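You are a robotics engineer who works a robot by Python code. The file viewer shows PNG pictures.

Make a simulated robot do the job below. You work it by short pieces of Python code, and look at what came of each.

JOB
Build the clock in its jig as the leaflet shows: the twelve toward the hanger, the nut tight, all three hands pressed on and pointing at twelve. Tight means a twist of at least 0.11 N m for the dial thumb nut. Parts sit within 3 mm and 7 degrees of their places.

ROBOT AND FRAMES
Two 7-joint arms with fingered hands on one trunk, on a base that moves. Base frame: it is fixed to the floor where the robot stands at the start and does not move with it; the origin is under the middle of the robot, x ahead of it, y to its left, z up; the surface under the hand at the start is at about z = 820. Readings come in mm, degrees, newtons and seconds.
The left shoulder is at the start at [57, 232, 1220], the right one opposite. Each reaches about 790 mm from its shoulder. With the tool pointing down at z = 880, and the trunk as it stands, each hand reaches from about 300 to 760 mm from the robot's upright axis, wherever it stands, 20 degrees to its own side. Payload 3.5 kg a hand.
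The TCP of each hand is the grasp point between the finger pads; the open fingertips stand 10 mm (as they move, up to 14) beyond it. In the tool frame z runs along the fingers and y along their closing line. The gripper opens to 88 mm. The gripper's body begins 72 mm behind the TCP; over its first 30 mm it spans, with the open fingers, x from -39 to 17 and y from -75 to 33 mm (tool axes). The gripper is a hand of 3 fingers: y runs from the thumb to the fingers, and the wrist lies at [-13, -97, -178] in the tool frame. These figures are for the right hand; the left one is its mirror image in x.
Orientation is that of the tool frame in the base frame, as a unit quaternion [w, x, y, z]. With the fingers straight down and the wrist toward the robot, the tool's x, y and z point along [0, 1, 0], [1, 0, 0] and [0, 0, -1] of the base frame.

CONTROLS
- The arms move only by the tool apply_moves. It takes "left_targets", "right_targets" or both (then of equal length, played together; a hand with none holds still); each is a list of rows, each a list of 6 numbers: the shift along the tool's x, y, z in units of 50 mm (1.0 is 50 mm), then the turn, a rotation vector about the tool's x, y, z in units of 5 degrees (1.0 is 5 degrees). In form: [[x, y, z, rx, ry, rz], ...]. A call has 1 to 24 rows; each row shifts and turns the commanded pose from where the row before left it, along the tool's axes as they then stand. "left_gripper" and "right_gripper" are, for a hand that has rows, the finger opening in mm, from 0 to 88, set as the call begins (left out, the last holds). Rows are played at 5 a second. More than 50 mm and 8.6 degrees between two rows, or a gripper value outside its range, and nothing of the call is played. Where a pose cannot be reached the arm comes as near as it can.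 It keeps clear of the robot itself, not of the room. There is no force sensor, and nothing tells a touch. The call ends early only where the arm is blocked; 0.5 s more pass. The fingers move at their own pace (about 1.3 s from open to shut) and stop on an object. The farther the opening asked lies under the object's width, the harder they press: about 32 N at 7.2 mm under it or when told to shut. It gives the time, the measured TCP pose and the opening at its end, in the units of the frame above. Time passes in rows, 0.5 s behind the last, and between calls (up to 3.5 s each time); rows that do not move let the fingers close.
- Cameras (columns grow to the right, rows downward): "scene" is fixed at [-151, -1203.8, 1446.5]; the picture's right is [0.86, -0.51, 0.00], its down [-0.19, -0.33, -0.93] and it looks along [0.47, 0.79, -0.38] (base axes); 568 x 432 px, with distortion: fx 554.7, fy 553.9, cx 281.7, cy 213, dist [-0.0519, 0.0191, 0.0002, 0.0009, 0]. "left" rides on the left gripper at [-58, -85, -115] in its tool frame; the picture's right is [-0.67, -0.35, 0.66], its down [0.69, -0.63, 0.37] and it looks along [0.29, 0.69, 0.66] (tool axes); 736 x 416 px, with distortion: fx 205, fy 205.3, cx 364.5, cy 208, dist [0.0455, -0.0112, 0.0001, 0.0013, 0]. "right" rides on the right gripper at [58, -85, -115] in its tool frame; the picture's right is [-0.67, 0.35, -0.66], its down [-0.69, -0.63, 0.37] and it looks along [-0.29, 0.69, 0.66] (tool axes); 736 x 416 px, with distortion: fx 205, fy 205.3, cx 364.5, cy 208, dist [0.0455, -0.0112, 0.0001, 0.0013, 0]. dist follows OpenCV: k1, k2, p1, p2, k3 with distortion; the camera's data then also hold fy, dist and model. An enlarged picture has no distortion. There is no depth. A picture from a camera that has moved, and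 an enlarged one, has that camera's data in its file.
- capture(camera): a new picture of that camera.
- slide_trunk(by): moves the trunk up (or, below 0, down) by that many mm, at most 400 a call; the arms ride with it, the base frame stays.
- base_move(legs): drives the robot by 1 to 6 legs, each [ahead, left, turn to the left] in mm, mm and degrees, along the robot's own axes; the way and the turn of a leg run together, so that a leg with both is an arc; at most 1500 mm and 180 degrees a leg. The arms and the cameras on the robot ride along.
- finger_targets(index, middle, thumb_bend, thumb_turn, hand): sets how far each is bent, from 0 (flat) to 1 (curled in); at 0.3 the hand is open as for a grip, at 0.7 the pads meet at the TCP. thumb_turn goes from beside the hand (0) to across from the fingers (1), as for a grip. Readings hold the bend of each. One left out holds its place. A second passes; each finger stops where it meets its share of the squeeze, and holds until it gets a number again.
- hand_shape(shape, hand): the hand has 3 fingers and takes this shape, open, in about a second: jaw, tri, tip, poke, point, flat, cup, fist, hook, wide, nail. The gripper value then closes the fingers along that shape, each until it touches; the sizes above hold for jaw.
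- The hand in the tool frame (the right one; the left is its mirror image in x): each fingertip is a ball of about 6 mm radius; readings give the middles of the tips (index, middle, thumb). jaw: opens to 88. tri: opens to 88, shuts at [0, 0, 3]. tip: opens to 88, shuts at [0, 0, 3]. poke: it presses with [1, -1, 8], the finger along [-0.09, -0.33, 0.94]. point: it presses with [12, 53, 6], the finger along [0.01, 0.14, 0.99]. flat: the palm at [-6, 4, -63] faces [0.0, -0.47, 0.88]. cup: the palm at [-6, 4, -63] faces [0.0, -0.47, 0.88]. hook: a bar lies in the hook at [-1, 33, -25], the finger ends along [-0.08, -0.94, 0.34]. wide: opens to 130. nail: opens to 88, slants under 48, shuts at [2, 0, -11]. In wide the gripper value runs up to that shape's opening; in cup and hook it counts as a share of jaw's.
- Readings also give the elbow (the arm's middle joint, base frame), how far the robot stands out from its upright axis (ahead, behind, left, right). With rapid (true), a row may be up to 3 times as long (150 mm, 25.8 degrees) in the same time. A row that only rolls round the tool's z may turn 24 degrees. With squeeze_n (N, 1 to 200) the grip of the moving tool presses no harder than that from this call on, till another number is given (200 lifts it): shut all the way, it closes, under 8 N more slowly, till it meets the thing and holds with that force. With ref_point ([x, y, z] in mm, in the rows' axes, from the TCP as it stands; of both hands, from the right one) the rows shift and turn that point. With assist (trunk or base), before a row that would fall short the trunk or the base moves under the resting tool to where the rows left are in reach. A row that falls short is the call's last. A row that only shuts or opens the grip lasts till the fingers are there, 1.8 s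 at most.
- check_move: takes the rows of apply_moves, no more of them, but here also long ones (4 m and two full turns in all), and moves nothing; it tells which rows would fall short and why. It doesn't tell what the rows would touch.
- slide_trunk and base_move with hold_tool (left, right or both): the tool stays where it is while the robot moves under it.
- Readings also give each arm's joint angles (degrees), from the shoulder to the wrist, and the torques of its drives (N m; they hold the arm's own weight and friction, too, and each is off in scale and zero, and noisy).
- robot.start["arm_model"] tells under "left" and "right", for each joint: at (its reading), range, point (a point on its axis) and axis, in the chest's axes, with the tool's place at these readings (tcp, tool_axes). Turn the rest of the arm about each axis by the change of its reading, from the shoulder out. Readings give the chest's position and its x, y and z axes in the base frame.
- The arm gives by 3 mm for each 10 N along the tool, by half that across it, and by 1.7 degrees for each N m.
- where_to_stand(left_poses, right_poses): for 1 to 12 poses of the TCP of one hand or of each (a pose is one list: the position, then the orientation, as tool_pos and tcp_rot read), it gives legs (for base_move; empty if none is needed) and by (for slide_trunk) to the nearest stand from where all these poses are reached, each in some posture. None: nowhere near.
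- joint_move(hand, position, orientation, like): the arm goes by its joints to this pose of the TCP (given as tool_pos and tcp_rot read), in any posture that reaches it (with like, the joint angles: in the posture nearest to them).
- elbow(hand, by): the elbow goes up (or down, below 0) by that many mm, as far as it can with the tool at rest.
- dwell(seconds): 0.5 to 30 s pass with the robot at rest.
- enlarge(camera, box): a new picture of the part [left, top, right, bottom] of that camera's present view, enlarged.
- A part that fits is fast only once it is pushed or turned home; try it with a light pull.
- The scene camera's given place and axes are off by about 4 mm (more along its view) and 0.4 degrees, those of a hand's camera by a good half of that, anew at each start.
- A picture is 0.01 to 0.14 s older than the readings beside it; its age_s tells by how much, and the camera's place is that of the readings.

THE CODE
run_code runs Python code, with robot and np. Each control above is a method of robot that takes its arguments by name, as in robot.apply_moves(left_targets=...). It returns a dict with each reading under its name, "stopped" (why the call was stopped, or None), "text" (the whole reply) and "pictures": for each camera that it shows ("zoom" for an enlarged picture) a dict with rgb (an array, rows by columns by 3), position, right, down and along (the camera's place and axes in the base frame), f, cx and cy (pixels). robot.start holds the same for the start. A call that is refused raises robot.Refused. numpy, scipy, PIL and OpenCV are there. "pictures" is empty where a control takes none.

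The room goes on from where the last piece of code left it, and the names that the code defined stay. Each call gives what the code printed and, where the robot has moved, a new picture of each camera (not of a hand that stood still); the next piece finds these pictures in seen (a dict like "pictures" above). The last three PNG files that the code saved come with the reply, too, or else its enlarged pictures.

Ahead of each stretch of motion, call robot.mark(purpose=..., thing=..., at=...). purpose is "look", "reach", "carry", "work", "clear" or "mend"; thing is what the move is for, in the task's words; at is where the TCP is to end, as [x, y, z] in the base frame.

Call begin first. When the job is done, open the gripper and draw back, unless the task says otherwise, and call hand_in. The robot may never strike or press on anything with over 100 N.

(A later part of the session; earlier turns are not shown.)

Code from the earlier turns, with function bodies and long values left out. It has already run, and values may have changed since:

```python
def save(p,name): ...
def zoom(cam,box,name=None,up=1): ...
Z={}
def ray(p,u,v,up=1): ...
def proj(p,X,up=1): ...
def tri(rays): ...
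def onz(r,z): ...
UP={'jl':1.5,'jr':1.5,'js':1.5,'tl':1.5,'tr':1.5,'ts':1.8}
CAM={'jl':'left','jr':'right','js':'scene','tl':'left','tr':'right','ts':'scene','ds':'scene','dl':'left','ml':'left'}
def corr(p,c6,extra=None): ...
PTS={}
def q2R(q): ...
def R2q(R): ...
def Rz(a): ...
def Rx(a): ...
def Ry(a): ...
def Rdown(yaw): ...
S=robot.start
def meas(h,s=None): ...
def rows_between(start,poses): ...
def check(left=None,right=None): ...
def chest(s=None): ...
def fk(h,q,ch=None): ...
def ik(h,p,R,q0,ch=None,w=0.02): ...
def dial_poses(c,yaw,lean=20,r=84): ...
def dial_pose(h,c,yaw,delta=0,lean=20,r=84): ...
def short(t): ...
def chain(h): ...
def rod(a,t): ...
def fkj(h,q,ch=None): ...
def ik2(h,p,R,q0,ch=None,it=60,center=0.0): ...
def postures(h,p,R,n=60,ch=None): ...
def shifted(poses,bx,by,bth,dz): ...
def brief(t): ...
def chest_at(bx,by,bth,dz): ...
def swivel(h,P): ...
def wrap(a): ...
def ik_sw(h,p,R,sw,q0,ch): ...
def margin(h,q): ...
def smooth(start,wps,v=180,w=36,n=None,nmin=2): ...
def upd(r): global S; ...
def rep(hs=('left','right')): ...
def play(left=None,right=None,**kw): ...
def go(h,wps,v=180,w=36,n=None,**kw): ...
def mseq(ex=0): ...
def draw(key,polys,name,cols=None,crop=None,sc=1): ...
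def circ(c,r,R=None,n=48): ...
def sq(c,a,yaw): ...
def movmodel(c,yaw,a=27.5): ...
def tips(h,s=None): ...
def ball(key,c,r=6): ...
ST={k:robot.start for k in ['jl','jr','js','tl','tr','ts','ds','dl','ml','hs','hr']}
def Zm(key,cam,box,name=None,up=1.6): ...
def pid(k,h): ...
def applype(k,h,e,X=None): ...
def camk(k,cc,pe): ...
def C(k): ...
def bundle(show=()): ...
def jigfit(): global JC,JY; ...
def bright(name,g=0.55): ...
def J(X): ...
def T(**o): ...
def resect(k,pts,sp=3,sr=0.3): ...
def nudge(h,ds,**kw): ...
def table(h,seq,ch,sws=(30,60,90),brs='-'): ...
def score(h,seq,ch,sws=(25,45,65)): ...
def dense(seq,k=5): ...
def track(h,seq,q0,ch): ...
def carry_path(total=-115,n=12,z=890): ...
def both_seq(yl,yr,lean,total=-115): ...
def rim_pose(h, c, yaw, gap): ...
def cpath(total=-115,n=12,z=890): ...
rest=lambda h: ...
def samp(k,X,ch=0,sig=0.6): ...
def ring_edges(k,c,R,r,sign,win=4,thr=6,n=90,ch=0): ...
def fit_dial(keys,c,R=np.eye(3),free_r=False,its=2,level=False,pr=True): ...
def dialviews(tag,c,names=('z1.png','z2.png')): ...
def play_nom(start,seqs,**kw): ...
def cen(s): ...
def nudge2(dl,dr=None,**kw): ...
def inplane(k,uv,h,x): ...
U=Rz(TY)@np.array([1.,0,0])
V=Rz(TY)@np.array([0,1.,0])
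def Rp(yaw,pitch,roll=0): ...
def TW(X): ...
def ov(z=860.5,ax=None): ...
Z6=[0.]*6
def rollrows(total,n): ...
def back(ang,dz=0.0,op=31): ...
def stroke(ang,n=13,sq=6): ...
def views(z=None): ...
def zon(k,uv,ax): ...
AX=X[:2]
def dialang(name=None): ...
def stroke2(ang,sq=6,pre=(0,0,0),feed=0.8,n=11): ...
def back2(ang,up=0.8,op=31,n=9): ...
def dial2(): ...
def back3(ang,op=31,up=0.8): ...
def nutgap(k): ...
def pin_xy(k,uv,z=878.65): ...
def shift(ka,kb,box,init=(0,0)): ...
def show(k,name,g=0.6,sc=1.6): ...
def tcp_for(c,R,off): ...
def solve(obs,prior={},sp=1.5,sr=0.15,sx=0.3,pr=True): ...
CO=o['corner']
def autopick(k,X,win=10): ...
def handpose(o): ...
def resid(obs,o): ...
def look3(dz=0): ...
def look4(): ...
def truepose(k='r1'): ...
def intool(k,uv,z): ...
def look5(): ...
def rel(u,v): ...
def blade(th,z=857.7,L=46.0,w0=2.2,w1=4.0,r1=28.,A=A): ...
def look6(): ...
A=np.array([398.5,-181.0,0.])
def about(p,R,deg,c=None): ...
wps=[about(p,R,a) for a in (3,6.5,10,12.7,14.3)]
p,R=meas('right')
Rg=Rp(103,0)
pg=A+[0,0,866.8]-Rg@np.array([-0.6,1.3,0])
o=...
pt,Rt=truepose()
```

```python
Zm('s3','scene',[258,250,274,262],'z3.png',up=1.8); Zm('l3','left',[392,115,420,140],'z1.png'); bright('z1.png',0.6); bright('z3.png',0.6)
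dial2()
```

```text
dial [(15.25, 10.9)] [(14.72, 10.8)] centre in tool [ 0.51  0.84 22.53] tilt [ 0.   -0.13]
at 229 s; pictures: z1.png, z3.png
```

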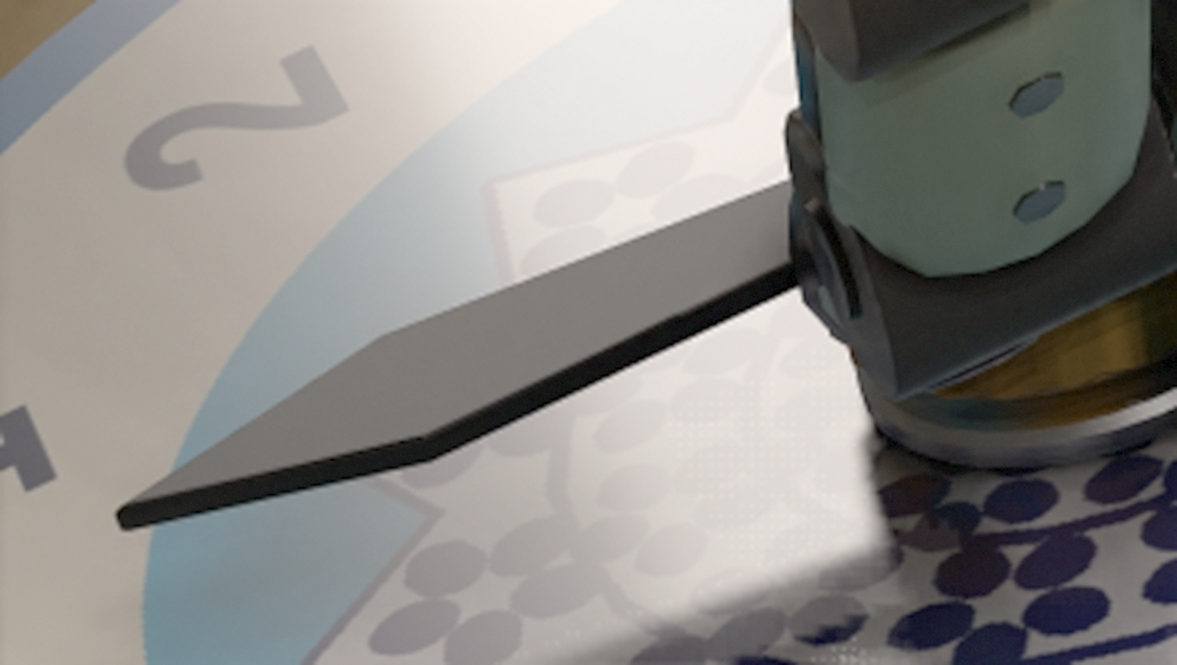

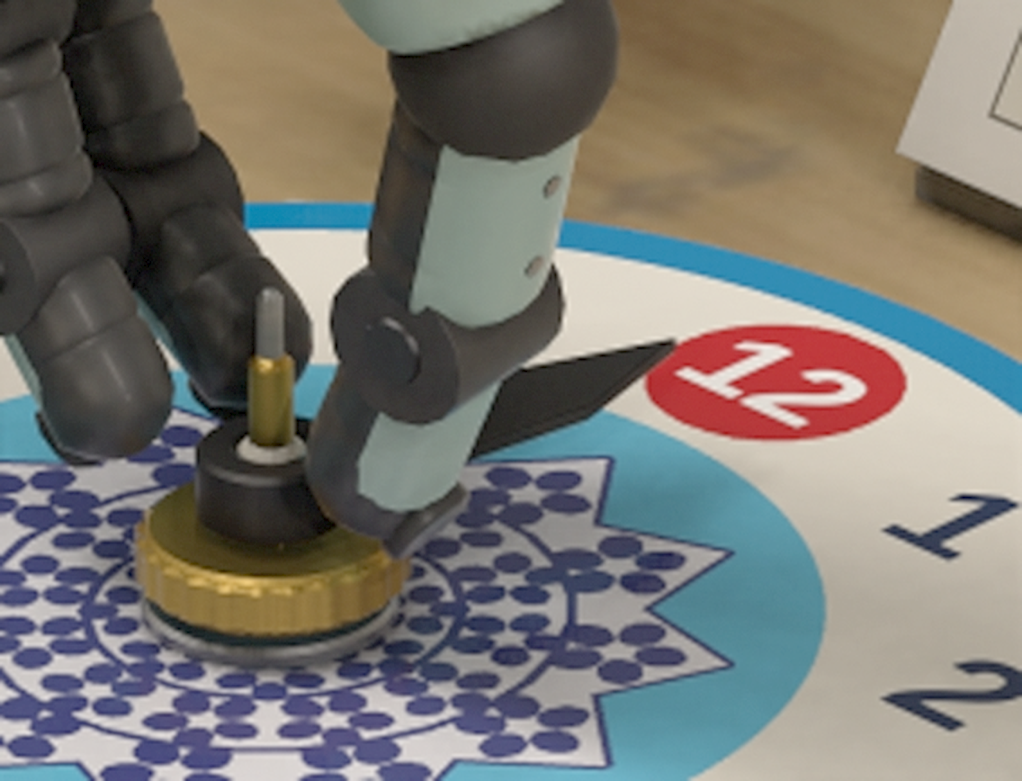

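```python
o=solve({'pin':{'s2':(216,354),'l2':(680,117),'r1':(680,330),'s3':(269,291)},
 'tip':{'s3':(673,340),'l3':(119,511)},'cL':{'s3':(524,368),'l3':(421,436)},'cR':{'s3':(598,410),'l3':(384,337)},
 'st12':{'s3':(611,457),'l3':(443,512),'s2':(504,493),'l2':(360,568)},
 'st1':{'s3':(735,551),'s2':(605,571),'l3':(490,182)} },prior={'pin':np.array([398.5,-181,878.2])})
o['hub']=np.array([398.5,-181,863.6]); handpose(o)
for k in ('st12','st1','tip'): print(k,np.degrees(np.arctan2(*(o[k]-o['pin'])[1::-1])),np.linalg.norm((o[k]-o['pin'])[:2]))
m=(o['cL']+o['cR'])/2; print(np.degrees(np.arctan2(*(m-o['pin'])[1::-1])))
```

```text
('left', 444.3, -22.9, 866.3) [-0.6  -0.78 -0.36 -0.76 -0.61  0.94]
('right', 399.8, -180.2, 869.5) [-0.02 -0.47 -0.44  0.   -0.    0.  ]
{'pin': array([ 398.96, -181.12,  878.32]), 'tip': array([ 444.14, -172.16,  859.52]), 'cL': array([ 429.51, -171.04,  859.52]), 'cR': array([ 431.46, -180.66,  859.27]), 'st12': array([ 432.97, -176.58,  851.15]), 'st1': array([ 429.32, -202.55,  854.01])} rms 8.04 max 33.5
blade dir 15.1 normal [-0.   -0.03  1.  ] hub->tip 11.0 dz -4.08 len 46.5
st12 7.6076931099138765 34.31773813943031
st1 -35.20866375711443 37.15811958503799
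tip 11.217076859061027 46.06440291132184
9.500668328088214
at 229 s; pictures: none, as the robot has not moved
```

```python
ob={'pin':{'s2':(216,354),'l2':(680,117),'r1':(680,330),'s3':(269,291)},
 'tip':{'s3':(673,340),'l3':(119,511)},'cL':{'s3':(524,368),'l3':(421,436)},'cR':{'s3':(598,410),'l3':(384,337)}}
o=solve(ob,prior={'pin':np.array([398.5,-181,878.2])})
o['hub']=np.array([398.5,-181,863.6]); handpose(o)
m=(o['cL']+o['cR'])/2; print(np.degrees(np.arctan2(*(m-o['pin'])[1::-1])),np.degrees(np.arctan2(*(o['tip']-o['pin'])[1::-1])))
# single-camera check at the blade's known height
for z in (857.7,858.5):
    print(z,[ (k,np.round(onz(C(k),*ob['tip'][k],z,UP[k]),1)) for k in ('s3','l3')])
print(fit_dial(['ld'],[*AX,847.8])[0])
Zm('sd','scene',[215,240,300,300],'z3.png',up=1.8); fit_dial(['sd'],[398.5,-181,847.8],its=3,level=True)
```

```text
('left', 444.3, -22.9, 866.3) [ 0.43 -1.1   0.32 -0.02  0.02  0.03]
('right', 399.8, -180.2, 869.5) [-0.44 -0.46 -0.57  0.   -0.    0.  ]
{'pin': array([ 398.57, -181.02,  878.1 ]), 'tip': array([ 443.  , -172.04,  858.78]), 'cL': array([ 428.41, -170.82,  858.85]), 'cR': array([ 430.25, -180.43,  858.51])} rms 0.59 max 1.7
blade dir 14.7 normal [ 0.   -0.03  1.  ] hub->tip 11.4 dz -4.82 len 45.4
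9.951968098830534 11.433217821752725
Traceback (most recent call last):
  File "code180", line 8, in <module>
    print(z,[ (k,np.round(onz(C(k),*ob['tip'][k],z,UP[k]),1)) for k in ('s3','l3')])
                          ~~~^^^^^^^^^^^^^^^^^^^^^^^^^^^^
TypeError: onz() takes 2 positional arguments but 5 were given
at 229 s; pictures: none, as the robot has not moved
```

```python
def backz(k,uv,z):
    o_,d=ray(C(k),*uv,UP[k]); return o_+d*(z-o_[2])/d[2]
Zm('sd','scene',[215,240,300,300],'z3.png',up=1.8)
for kd,k in (('ld','l3'),('sd','s3')):
    c,R_,_,a=fit_dial([kd],[398.5,-181,847.8],its=3,level=True)
    for dz in (10.2,10.7,11.2):
        P={n:backz(k,ob[n][k],c[2]+dz)-c for n in ('tip','cL','cR')}
        ang=lambda v: np.degrees(np.arctan2(v[1],v[0])).round(1)
        print(k,dz,'tip',ang(P['tip']),np.linalg.norm(P['tip'][:2]).round(1),'mid',ang(P['cL']+P['cR']),'L',ang(P['cL']),'R',ang(P['cR']),np.linalg.norm(P['cL'][:2]).round(1),np.linalg.norm(P['cR'][:2]).round(1))
```

```text
['ld'] c [ 399.28 -184.05  846.08] tilt [0. 0.] r [46.92 74.12] 12 at [(15.23, 10.9)] n 145 mad 0.10
l3 10.2 tip 10.0 45.5 mid 8.6 L 17.2 R 0.0 31.1 31.5
l3 10.7 tip 11.0 45.4 mid 10.1 L 18.7 R 1.5 31.3 31.4
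l3 11.2 tip 12.1 45.4 mid 11.6 L 20.1 R 3.0 31.4 31.3
['sd'] c [ 402.31 -173.9   843.98] tilt [0. 0.] r [46.92 74.12] 12 at [(15.17, 11.3)] n 158 mad 0.10
s3 10.2 tip 12.1 45.8 mid 11.2 L 20.3 R 2.1 33.0 32.5
s3 10.7 tip 11.2 45.1 mid 9.9 L 19.1 R 0.5 32.3 32.0
s3 11.2 tip 10.2 44.5 mid 8.4 L 17.9 R -1.0 31.5 31.5
at 229 s; pictures: z3.png
```

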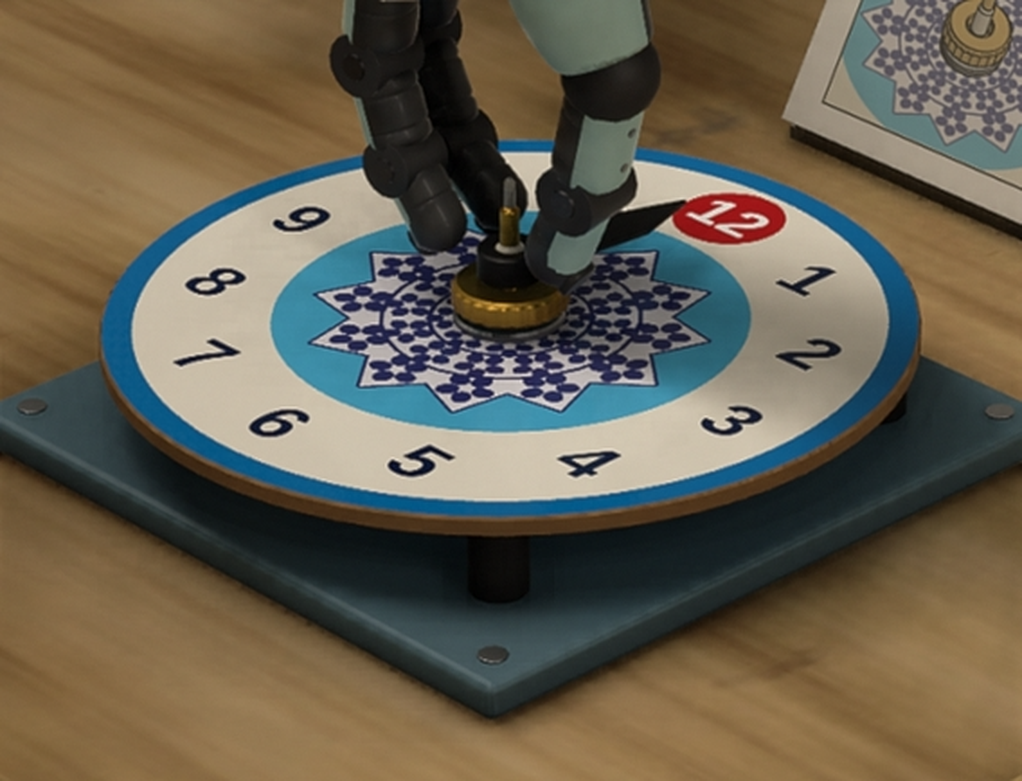

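```python
def edge(k,a,b,win=5,n=25,ch=None,sg=None):
    p=C(k); up=UP[k]; im=p['rgb'].astype(float).mean(2) if ch is None else p['rgb'][...,ch].astype(float)
    from scipy.ndimage import map_coordinates,gaussian_filter1d
    a=np.array(a,float);b=np.array(b,float); d=(b-a)/np.linalg.norm(b-a); nn=np.array([-d[1],d[0]]); out=[]
    for t in np.linspace(0.08,0.92,n):
        s=np.arange(-win,win+.01,0.25); P=(a+(b-a)*t)[None]+s[:,None]*nn
        v=map_coordinates(im,[(P[:,1]+.5)/up-.5,(P[:,0]+.5)/up-.5],order=3); g=np.gradient(gaussian_filter1d(v,2))
        g=np.abs(g) if sg is None else g*sg
        out.append(P[np.argmax(g)])
    return np.array(out)
def edir(k,a,b,z,**kw):
    E=edge(k,a,b,**kw); P=np.array([backz(k,uv,z) for uv in E])[:,:2]; m=P.mean(0); u=np.linalg.svd(P-m)[2][0]
    if u@(P[-1]-P[0])<0:u=-u
    return np.degrees(np.arctan2(u[1],u[0])),m,u,np.std((P-m)@np.array([-u[1],u[0]]))
res={}
for nm,k,a,b in [('Rlong','l3',(788,183),(384,337)),('Llong','l3',(790,258),(421,436)),('Llow','l3',(790,285),(432,461)),('Rtip','l3',(384,337),(119,511)),('Ltip','l3',(421,436),(123,512)),('sL','s3',(524,368),(673,339)),('sRlow','s3',(476,460),(586,420)),('sRtip','s3',(588,419),(676,347))]:
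    res[nm]=edir(k,a,b,858.6); print(nm,np.round(res[nm][0],1),res[nm][1],np.round(res[nm][3],2))
```

```text
Rlong 7.4 [ 420.44 -181.7 ] 0.03
Llong 16.5 [ 419.65 -173.73] 0.03
Llow 16.7 [ 419.42 -171.39] 0.02
Rtip 30.7 [ 436.77 -176.6 ] 0.03
Ltip -5.8 [ 435.67 -171.96] 0.04
sL -6.9 [ 435.95 -170.81] 0.07
sRlow 7.5 [ 422.79 -182.34] 0.06
sRtip 31.4 [ 435.49 -177.56] 0.04
at 229 s; pictures: none, as the robot has not moved
```

```python
import linecache
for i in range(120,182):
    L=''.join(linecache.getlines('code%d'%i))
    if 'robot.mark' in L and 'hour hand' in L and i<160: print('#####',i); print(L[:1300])
Zm('st','scene',[312,284,396,344],'z3.png',up=1.8)
```

```text
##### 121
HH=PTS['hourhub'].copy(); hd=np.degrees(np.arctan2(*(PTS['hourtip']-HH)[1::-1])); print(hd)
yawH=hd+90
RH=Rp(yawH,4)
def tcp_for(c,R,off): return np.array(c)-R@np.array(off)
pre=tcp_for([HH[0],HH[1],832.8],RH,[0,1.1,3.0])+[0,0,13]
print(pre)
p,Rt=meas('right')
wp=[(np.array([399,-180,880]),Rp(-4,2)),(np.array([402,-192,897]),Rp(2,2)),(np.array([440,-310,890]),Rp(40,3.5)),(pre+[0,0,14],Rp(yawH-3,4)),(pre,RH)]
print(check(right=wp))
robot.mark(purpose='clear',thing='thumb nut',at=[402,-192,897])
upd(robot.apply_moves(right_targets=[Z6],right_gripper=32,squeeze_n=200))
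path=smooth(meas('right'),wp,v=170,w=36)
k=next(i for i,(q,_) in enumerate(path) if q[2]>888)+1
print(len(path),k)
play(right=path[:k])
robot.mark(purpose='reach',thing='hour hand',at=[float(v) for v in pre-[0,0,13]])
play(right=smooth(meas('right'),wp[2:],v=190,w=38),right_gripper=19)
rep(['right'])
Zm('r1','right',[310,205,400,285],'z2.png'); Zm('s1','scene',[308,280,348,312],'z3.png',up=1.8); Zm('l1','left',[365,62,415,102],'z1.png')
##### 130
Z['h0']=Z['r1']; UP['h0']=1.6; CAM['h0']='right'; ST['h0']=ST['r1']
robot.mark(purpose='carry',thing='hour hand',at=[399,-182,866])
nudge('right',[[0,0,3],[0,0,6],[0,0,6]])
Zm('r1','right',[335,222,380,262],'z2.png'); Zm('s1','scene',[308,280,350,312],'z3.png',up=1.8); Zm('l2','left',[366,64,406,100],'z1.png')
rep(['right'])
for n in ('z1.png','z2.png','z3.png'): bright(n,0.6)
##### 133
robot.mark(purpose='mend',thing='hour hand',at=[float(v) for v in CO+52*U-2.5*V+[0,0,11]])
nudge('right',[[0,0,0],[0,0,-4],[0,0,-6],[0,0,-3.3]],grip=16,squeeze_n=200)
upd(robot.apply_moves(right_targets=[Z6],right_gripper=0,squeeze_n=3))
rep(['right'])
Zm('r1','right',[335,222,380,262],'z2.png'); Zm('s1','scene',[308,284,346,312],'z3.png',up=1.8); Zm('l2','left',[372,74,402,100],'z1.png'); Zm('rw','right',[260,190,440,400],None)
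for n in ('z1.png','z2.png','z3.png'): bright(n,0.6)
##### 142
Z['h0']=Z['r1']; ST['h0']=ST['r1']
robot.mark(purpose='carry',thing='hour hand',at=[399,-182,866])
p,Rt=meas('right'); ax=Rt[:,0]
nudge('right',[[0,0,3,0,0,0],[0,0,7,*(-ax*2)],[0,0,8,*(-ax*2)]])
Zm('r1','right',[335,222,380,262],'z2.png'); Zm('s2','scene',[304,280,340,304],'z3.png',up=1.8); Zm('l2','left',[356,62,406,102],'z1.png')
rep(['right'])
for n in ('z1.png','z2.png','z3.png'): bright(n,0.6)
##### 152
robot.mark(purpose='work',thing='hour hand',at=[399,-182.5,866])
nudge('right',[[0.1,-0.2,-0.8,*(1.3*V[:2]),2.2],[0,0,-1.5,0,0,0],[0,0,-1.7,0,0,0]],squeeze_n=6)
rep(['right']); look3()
at 229 s; pictures: z3.png
```

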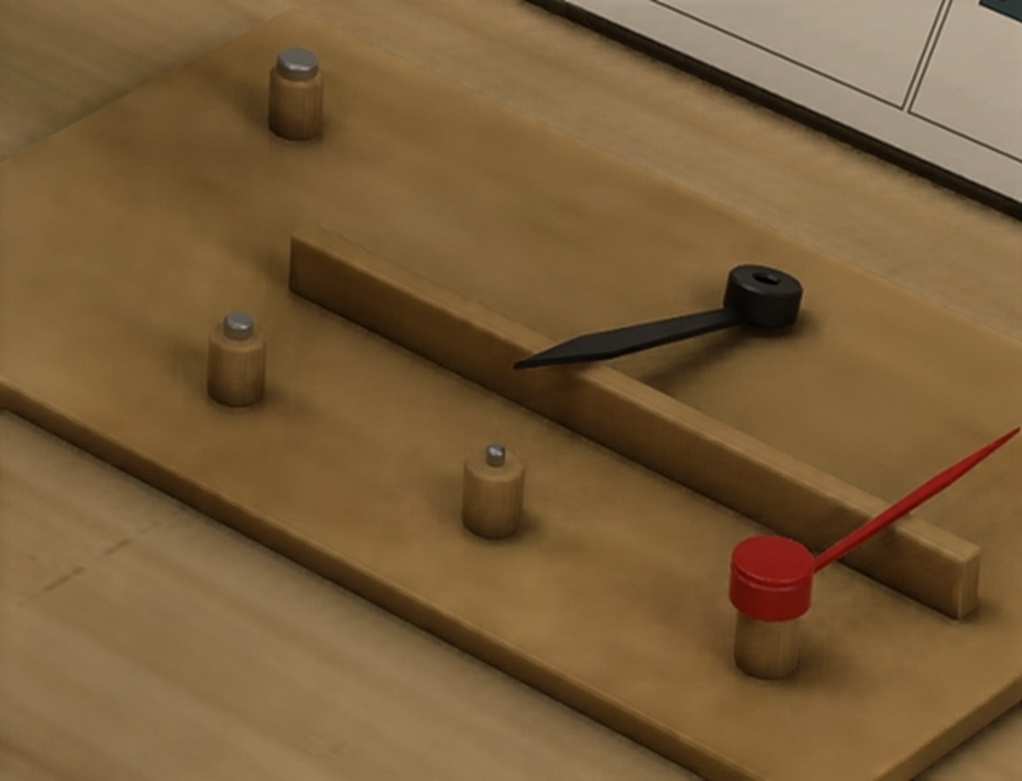

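```python
sc=seen['scene']; Z['sf']=sc; UP['sf']=1; CAM['sf']='scene'; ST['sf']=S
def uv_(X): return np.round([(X-CO)@U,(X-CO)@V,X[2]],1)
B=onz(ray(C('sf'),425,310,1),820.5); o_,d=ray(C('sf'),472,176,1); Tp=o_+d*((B-o_)@V)/(d@V); print(uv_(B),uv_(Tp))
for uv in ((703,167),(420,42),(1000,335),(850,250)): print(uv_(onz(ray(C('st'),*uv,1.8),826.1)))
MH=PTS['minhub']; print(uv_(MH))
p,R=meas('right')
for y0 in (-80,-70,-60):
    pre=np.array([MH[0],MH[1],850.]); E=CO+129.5*U-90*V; E[2]=836
    wp=[(p+[0,0,26],Rp(100,0)),(np.array([450,-290,900.]),Rp(20,0)),(np.array([520,-420,885.]),Rp(y0+15,0)),(pre,Rp(y0,0)),(pre-[0,0,14],Rp(y0,0)),(E,Rp(14,0)),(E,Rp(14,-10)),(E+[0,0,30],Rp(14,-5)),(np.array([399,-182,895.]),Rp(105,-5))]
    print(y0,check(right=wp))
```

```text
[ 183.7 -202.2  820.5] [ 315.7 -202.2 1087. ]
[140.7 -90.1 826.1]
[139.7 -25.9 826.1]
[ 131.7 -159.9  826.1]
[ 136.2 -125.4  826.1]
[ 107.3 -128.   833.7]
-80 every row is in reach
right fingertips at the last pose, as now bent (base frame): [[387.0, -171.0, 888.0], [402.0, -167.0, 889.0], [403.0, -200.0, 892.0]]
-70 every row is in reach
right fingertips at the last pose, as now bent (base frame): [[387.0, -171.0, 888.0], [402.0, -167.0, 889.0], [403.0, -200.0, 892.0]]
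-60 every row is in reach
right fingertips at the last pose, as now bent (base frame): [[387.0, -171.0, 888.0], [402.0, -167.0, 889.0], [403.0, -200.0, 892.0]]
at 229 s; pictures: scene
```

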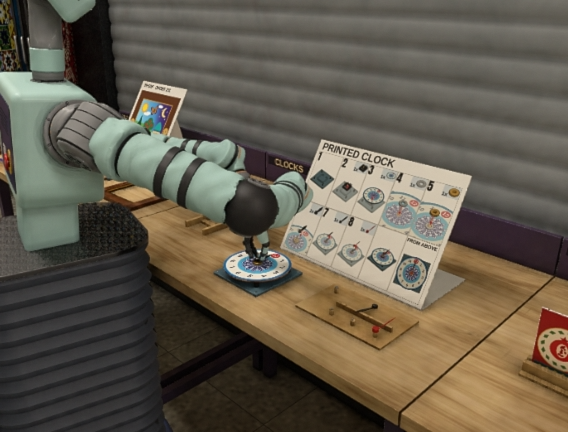

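```python
def tcp_for(c,R,off): return np.array(c)-R@np.array(off)
p,R=meas('right')
for y0 in (-92,-86,-80):
    Rm_=Rp(y0,0); pre=tcp_for([MH[0]-0.3,MH[1],833.0],Rm_,[-0.3,1.1,3.0])+[0,0,13]
    wp=[(p+[0,0,14],Rp(101,0)),(p+[2,-6,30],Rp(93,0)),(np.array([455,-300,900.]),Rp(20,0)),(np.array([522,-425,882.]),Rp(y0+22,0)),(pre+[0,0,10],Rp(y0+4,0)),(pre,Rm_)]
    c=check(right=wp+[(pre-[0,0,14],Rm_)]); print(y0,c)
    if c.startswith('every'): break
path=smooth((p,R),wp,v=170,w=39)
k=next(i for i,(q,_) in enumerate(path) if q[2]>893)+1
print(len(path),k,pre)
rows=rows_between((p,R),path); print(np.abs(np.array(rows)).max(0))
robot.mark(purpose='reach',thing='minute hand',at=[float(v) for v in pre-[0,0,13]])
if len(path)>24: path=smooth((p,R),wp,v=170,w=39)
play(right=path,right_gripper=20)
rep(['right'])
Zm('r1','right',[310,205,400,285],'z2.png'); Zm('s1','scene',[350,290,392,322],'z3.png',up=1.8); Zm('l1','left',[350,45,400,85],'z1.png'); Zm('rw','right',[220,90,460,360],None)
for n in ('z1.png','z2.png','z3.png'): bright(n,0.7)
```

```text
-92 every row is in reach
right fingertips at the last pose, as now bent (base frame): [[542.0, -459.0, 830.0], [526.0, -458.0, 831.0], [535.0, -426.0, 831.0]]
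27 2 [ 534.4  -443.72  849.  ]
[0.29 0.23 0.32 0.02 0.   1.55]
right [ 533.3 -444.   847.7] yaw -91.7 z-axis [-0.002, 0.002, -1.0] w 20.6 q [51.2, 52.5, -52.8, 69.3, 76.6, -116.3, 155.6] 
   tips [[7.9, 15.8, 3.0], [-8.0, 15.2, 3.0], [-0.3, -17.4, 3.7]] [0.61, 0.62, 0.61, 1.0]
t 236.4 stopped None chest [-2.0, -1.6, 1205.0]
at 236 s; pictures: scene, right, z1.png, z2.png, z3.png
```

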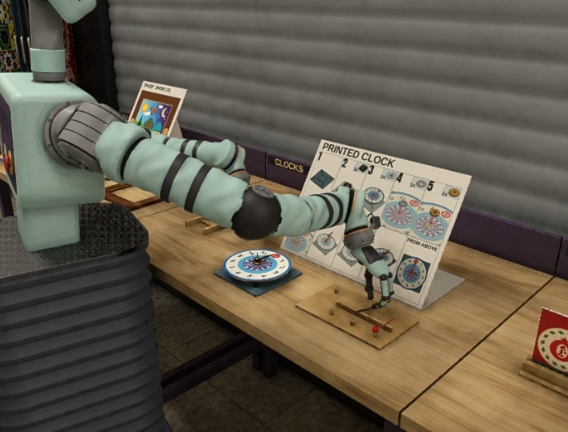

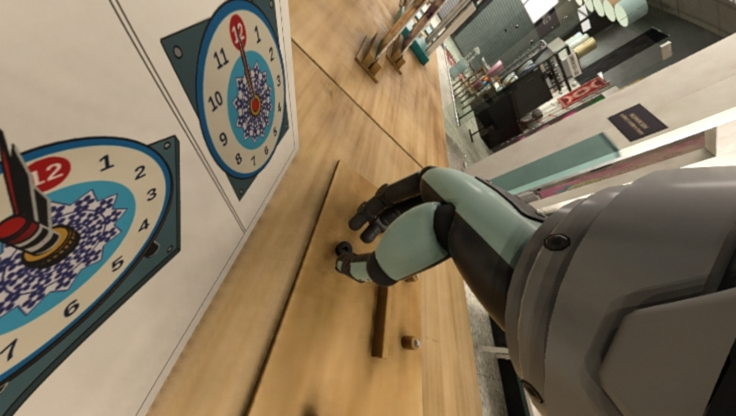

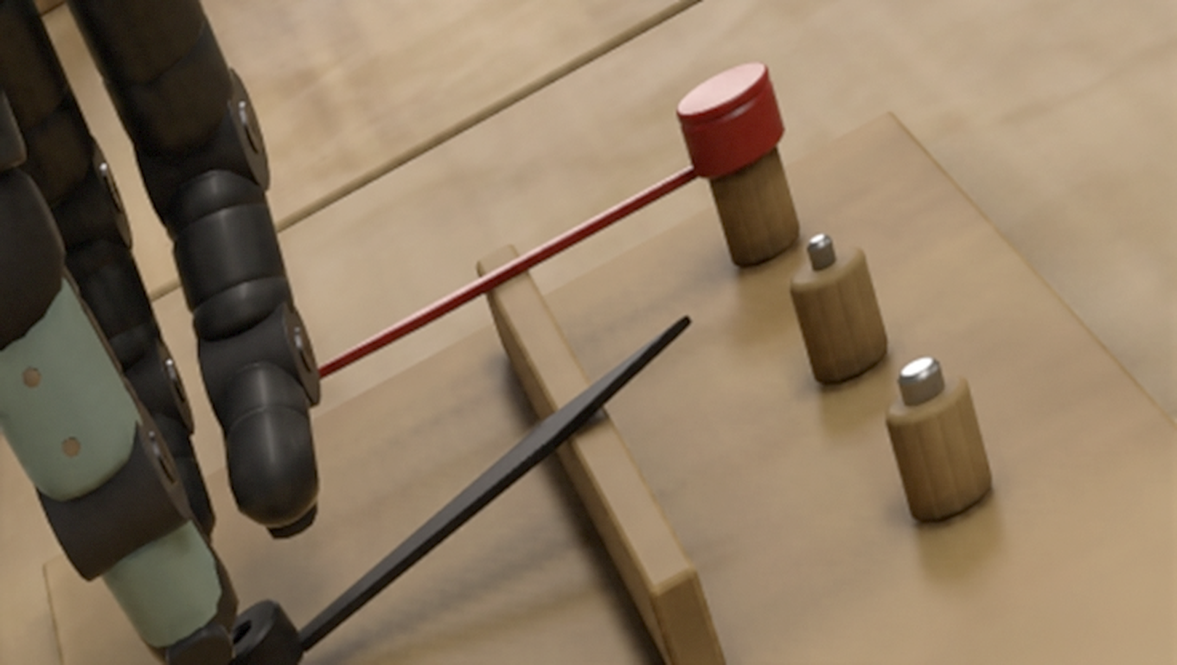

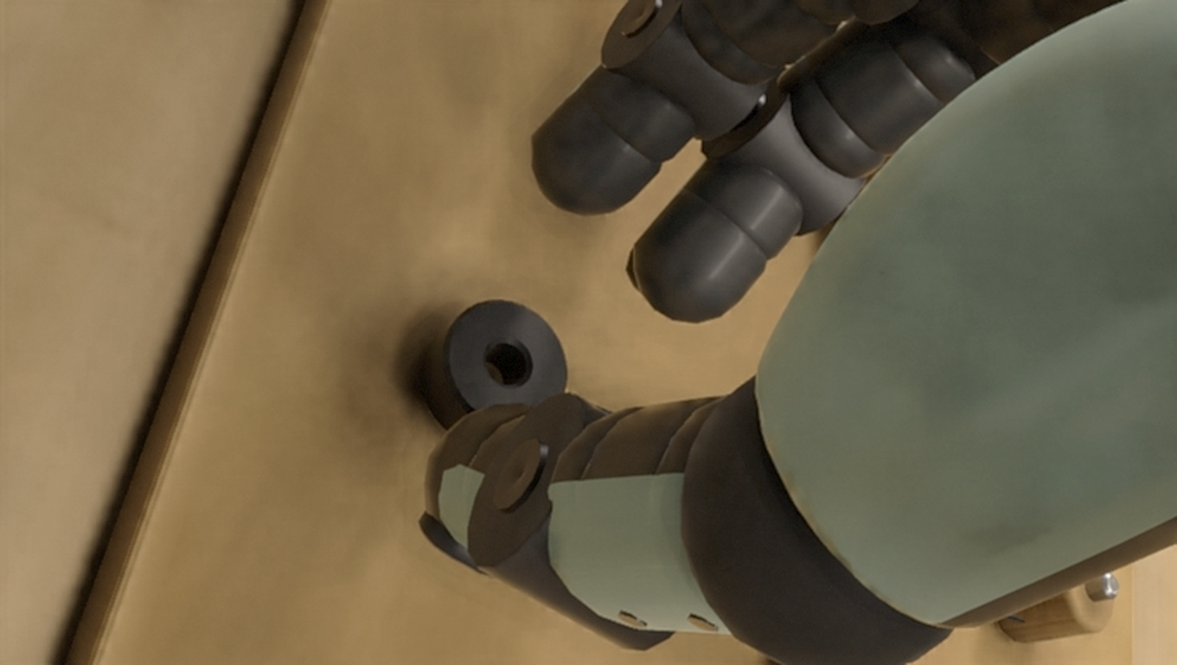

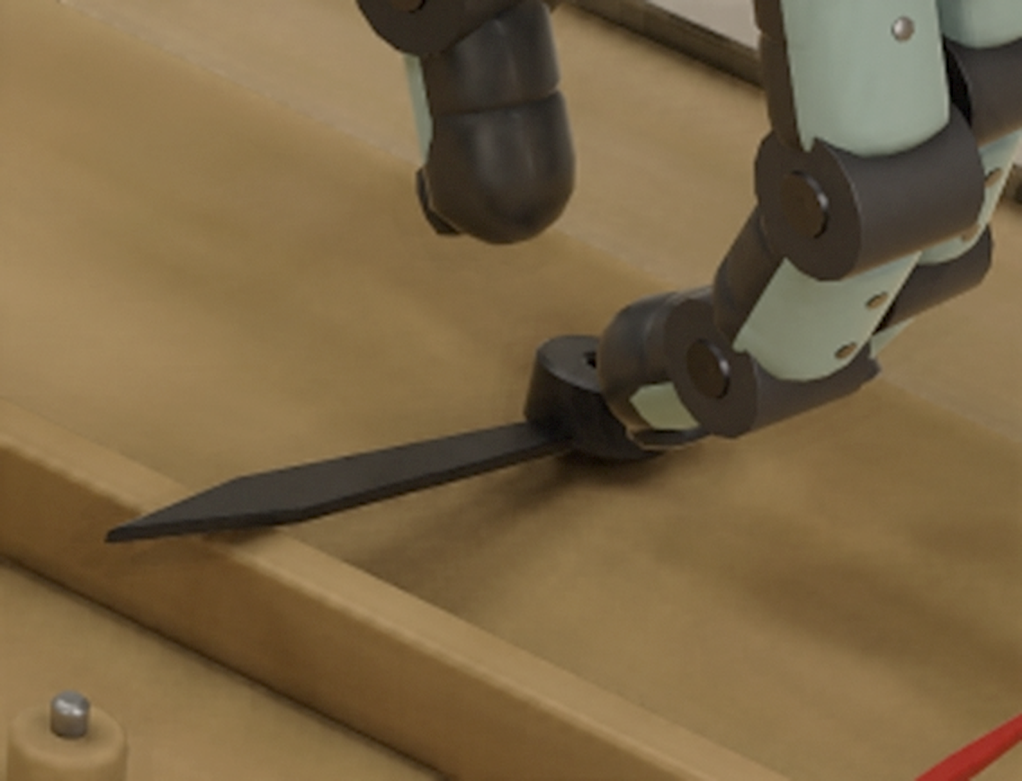

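```python
show('rw','z1.png',g=0.9)
print({n:autopick('rw',PTS[n]) for n in ('peg1','peg2','peg3','minhub','railL_near')})
print({n:autopick('l1',PTS[n]) for n in ('peg2','peg3','minhub','mintip','sechub')},{n:autopick('s1',PTS[n]) for n in ('peg3','minhub','mintip')},{n:autopick('r1',PTS[n]) for n in ('peg2','minhub')})
for z in (13,14,15,16): print(intool('r1',(507,362),z))
print(S['right_joint angles'],[ (j['range']) for j in robot.start['arm_model']['right']['joints']] if 'joints' in robot.start['arm_model']['right'] else robot.start['arm_model']['right'].keys())
```

```text
{'peg1': (np.float64(553.0), np.float64(848.0)), 'peg2': (np.float64(782.0), np.float64(628.0)), 'peg3': (np.float64(783.0), np.float64(463.0)), 'minhub': (np.float64(602.0), np.float64(397.0)), 'railL_near': (np.float64(705.0), np.float64(667.0))}
{'peg2': (np.float64(916.0), np.float64(360.0)), 'peg3': (np.float64(816.0), np.float64(231.0)), 'minhub': (np.float64(236.0), np.float64(624.0)), 'mintip': (np.float64(684.0), np.float64(308.0)), 'sechub': (np.float64(719.0), np.float64(82.0))} {'peg3': (np.float64(69.0), np.float64(701.0)), 'minhub': (np.float64(609.0), np.float64(363.0)), 'mintip': (np.float64(107.0), np.float64(534.0))} {'peg2': (np.float64(1111.0), np.float64(1146.0)), 'minhub': (np.float64(513.0), np.float64(374.0))}
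[ 0.31  0.02 13.  ]
[-0.14  0.7  14.  ]
[-0.59  1.39 15.  ]
[-1.03  2.07 16.  ]
[51.2, 52.5, -52.8, 69.3, 76.6, -116.3, 155.6] dict_keys(['at', 'range', 'point', 'axis', 'slides', 'tcp', 'tool_axes'])
at 236 s; pictures: z1.png
```

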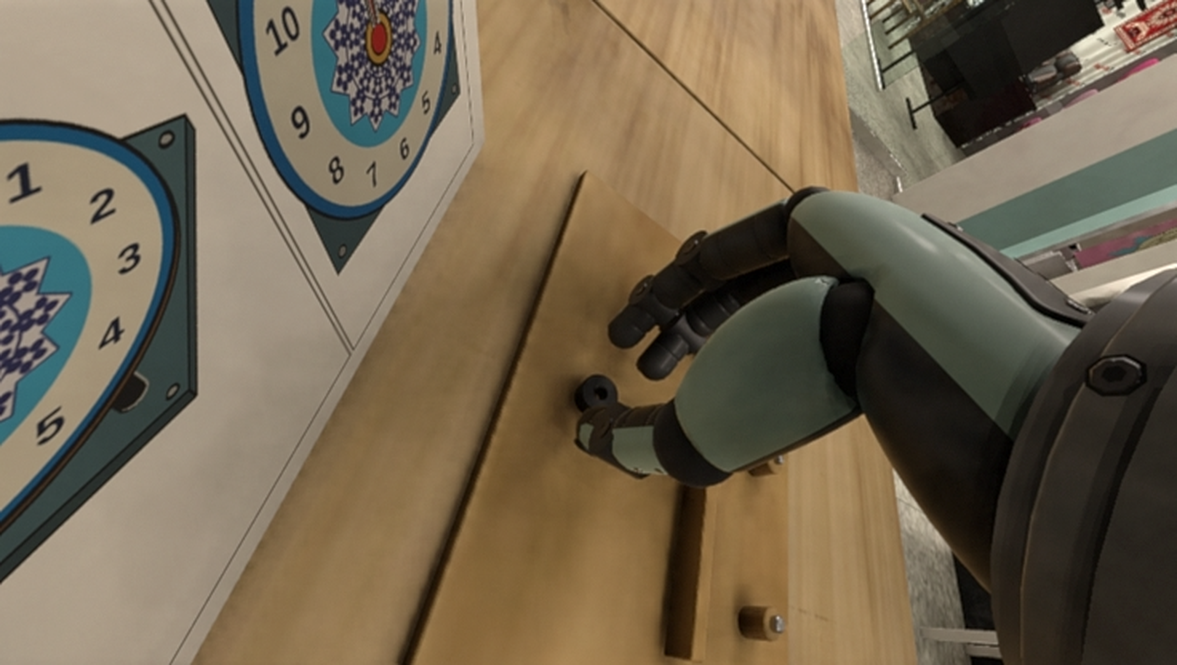

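```python
o=solve(dict(minhub=dict(r1=(507,362),l1=(243,634),rw=(598,393)),mintip=dict(l1=(688,318),s1=(107,536)),
 peg2=dict(l1=(920,367),rw=(779,624)),peg3=dict(l1=(820,240),s1=(69,701),r1=(1110,584),rw=(780,459)),
 index=dict(r1=(586,160)) if False else dict(r1=(697,262),l1=(273,482),s1=(660,372))),prior={n:PTS[n] for n in ('peg2','peg3','minhub','mintip')},sx=0.3)
pt,Rt=truepose(); print(pt, Rt.T@(o['minhub']-pt), Rt.T@(o['index']-pt))
for k,uv in (('r1',(328,2)),('r1',(208,325)),('r1',(95,662)),('rw',(586,174)),('rw',(418,662))):
    print(k,uv_(onz(ray(C(k),*uv,UP[k]),825.9)))
print(robot.start['arm_model']['right']['range'])
```

```text
('right', 533.3, -444.0, 847.7) [-1.01  0.78 -0.33  0.03  0.11  0.06]
('left', 444.3, -23.2, 866.5) [ 0.54 -0.76  0.35 -0.06 -0.13 -0.07]
{'minhub': array([ 534.28, -444.71,  833.4 ]), 'mintip': array([ 470.64, -456.1 ,  842.89]), 'peg2': array([ 441.89, -418.03,  840.4 ]), 'peg3': array([ 455.12, -471.26,  840.33]), 'index': array([ 526.24, -460.44,  843.69])} rms 0.79 max 2.5
[ 534.54 -444.11  847.02] [-0.18  0.65 13.62] [-7.8  16.57  3.32]
r1 [ 133.5 -158.3  825.9]
r1 [ 134.  -121.4  825.9]
r1 [133.5 -92.1 825.9]
rw [ 133.5 -215.7  825.9]
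rw [132.6 -53.7 825.9]
[[-66.0, 170.0], [-23.0, 147.0], [-147.0, 147.0], [2.0, 144.0], [-164.0, 164.0], [-164.0, 164.0], [-172.0, 172.0]]
at 236 s; pictures: none, as the robot has not moved
```

```python
nudge('right',[[0,0.2,-3.0],[0,0.2,-4.5],[0,0,-3.0],[0,0,-1.2]],grip=16)
upd(robot.apply_moves(right_targets=[Z6],right_gripper=0,squeeze_n=3))
rep(['right']); print(S['right_joint torques'])
def lookT():
    Zm('r1','right',[335,222,380,262],'z2.png'); Zm('s1','scene',[350,290,392,322],'z3.png',up=1.8); Zm('l1','left',[348,55,398,95],'z1.png'); Zm('rw','right',[260,120,460,380],None)
    for n in ('z1.png','z2.png','z3.png'): bright(n,0.65)
lookT()
```

```text
right [ 534.  -444.6  836.7] yaw -91.7 z-axis [-0.002, 0.002, -1.0] w 5.8 q [50.8, 51.4, -53.2, 67.8, 75.1, -114.6, 155.0] 
   tips [[6.7, 8.7, 3.8], [-7.1, 7.7, 4.6], [0.5, -9.6, 2.3]] [0.66, 0.68, 0.67, 1.0]
t 239.0 stopped None chest [-2.1, -1.4, 1205.1]
[12.62, 8.54, 4.99, 0.57, -0.18, -0.06, 0.05]
at 239 s; pictures: scene, right, z1.png, z2.png, z3.png
```

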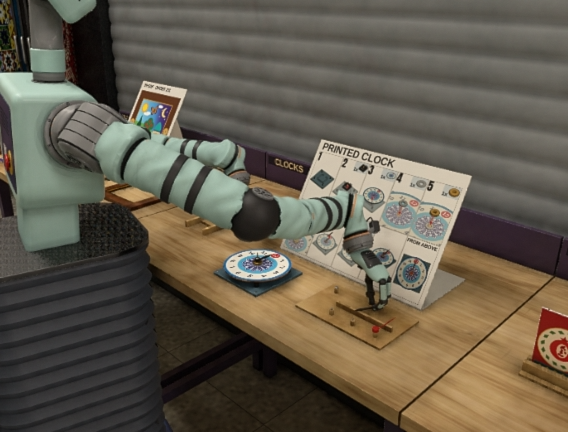

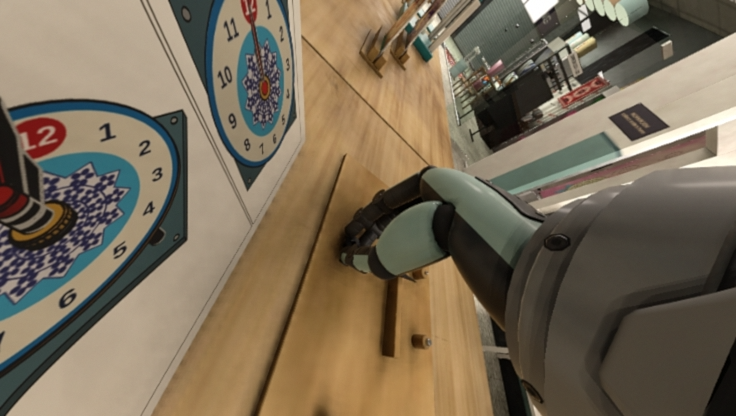

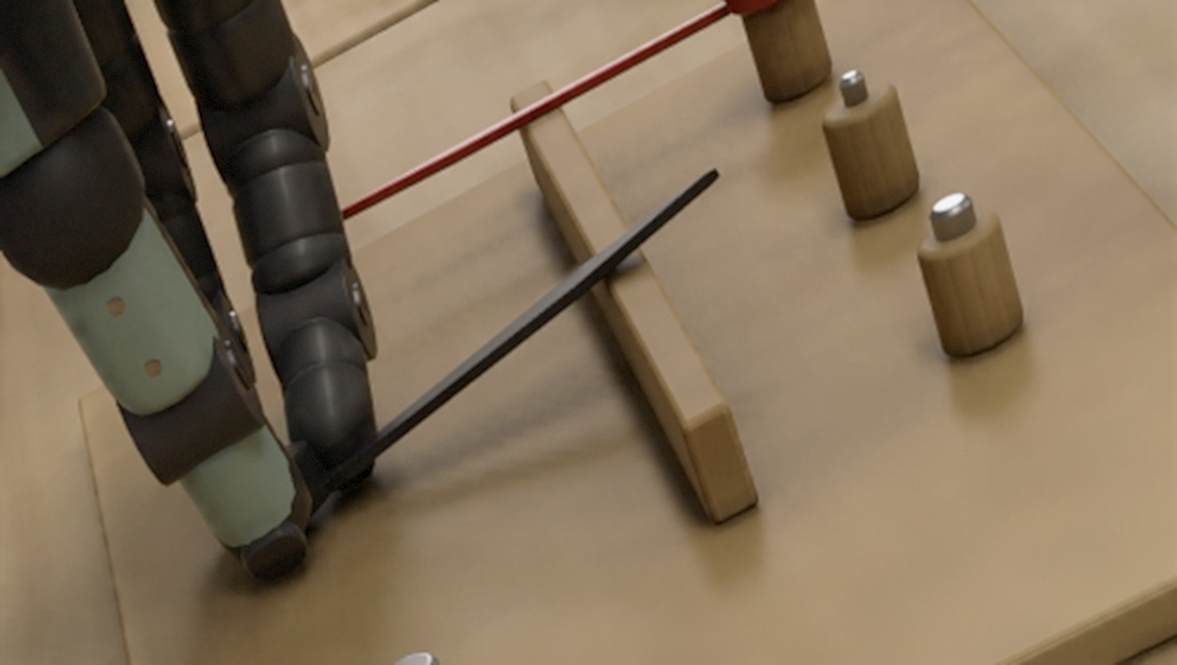

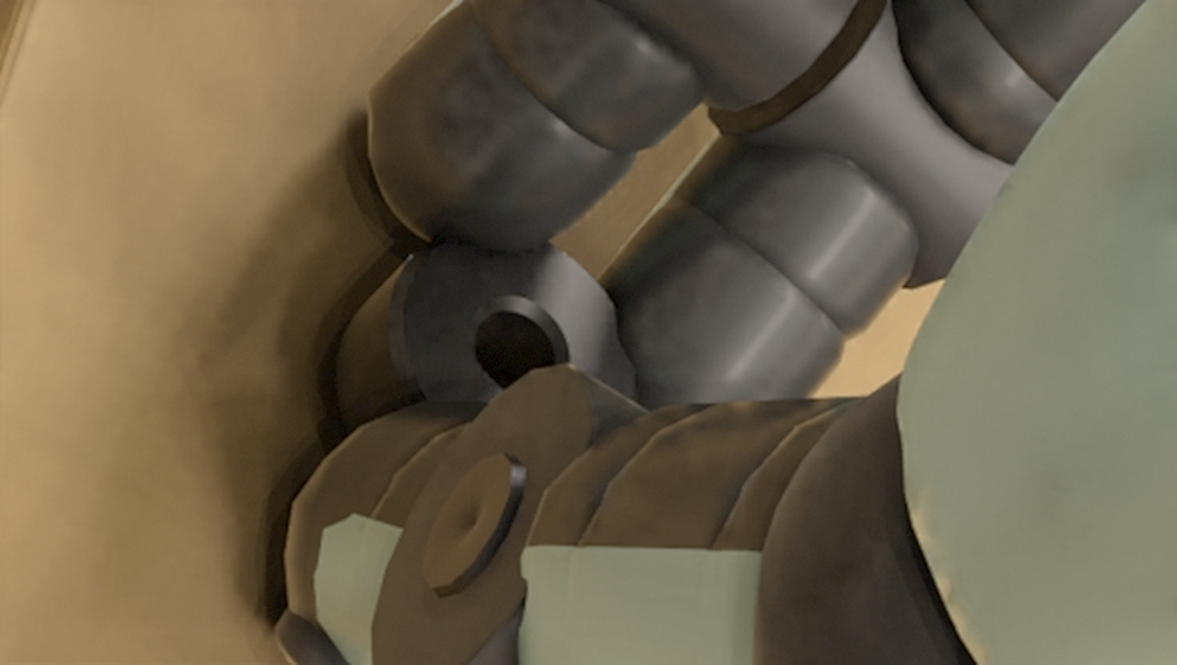

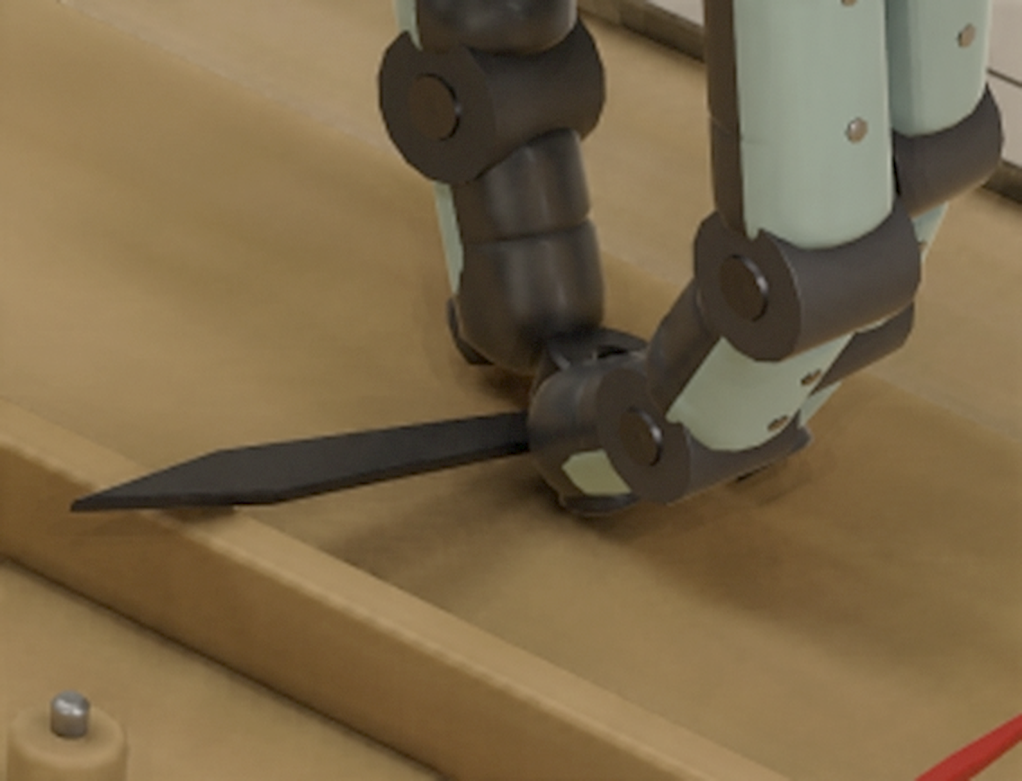

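```python
Zm('l2','left',[356,70,376,90],'z1.png'); bright('z1.png',0.5)
show('rw','z3.png',g=0.9)
print({n:autopick('rw',PTS[n]) for n in ('peg1','peg2','peg3')})
```

```text
{'peg1': (np.float64(538.0), np.float64(806.0)), 'peg2': (np.float64(769.0), np.float64(570.0)), 'peg3': (np.float64(765.0), np.float64(394.0))}
at 239 s; pictures: z1.png, z3.png
```

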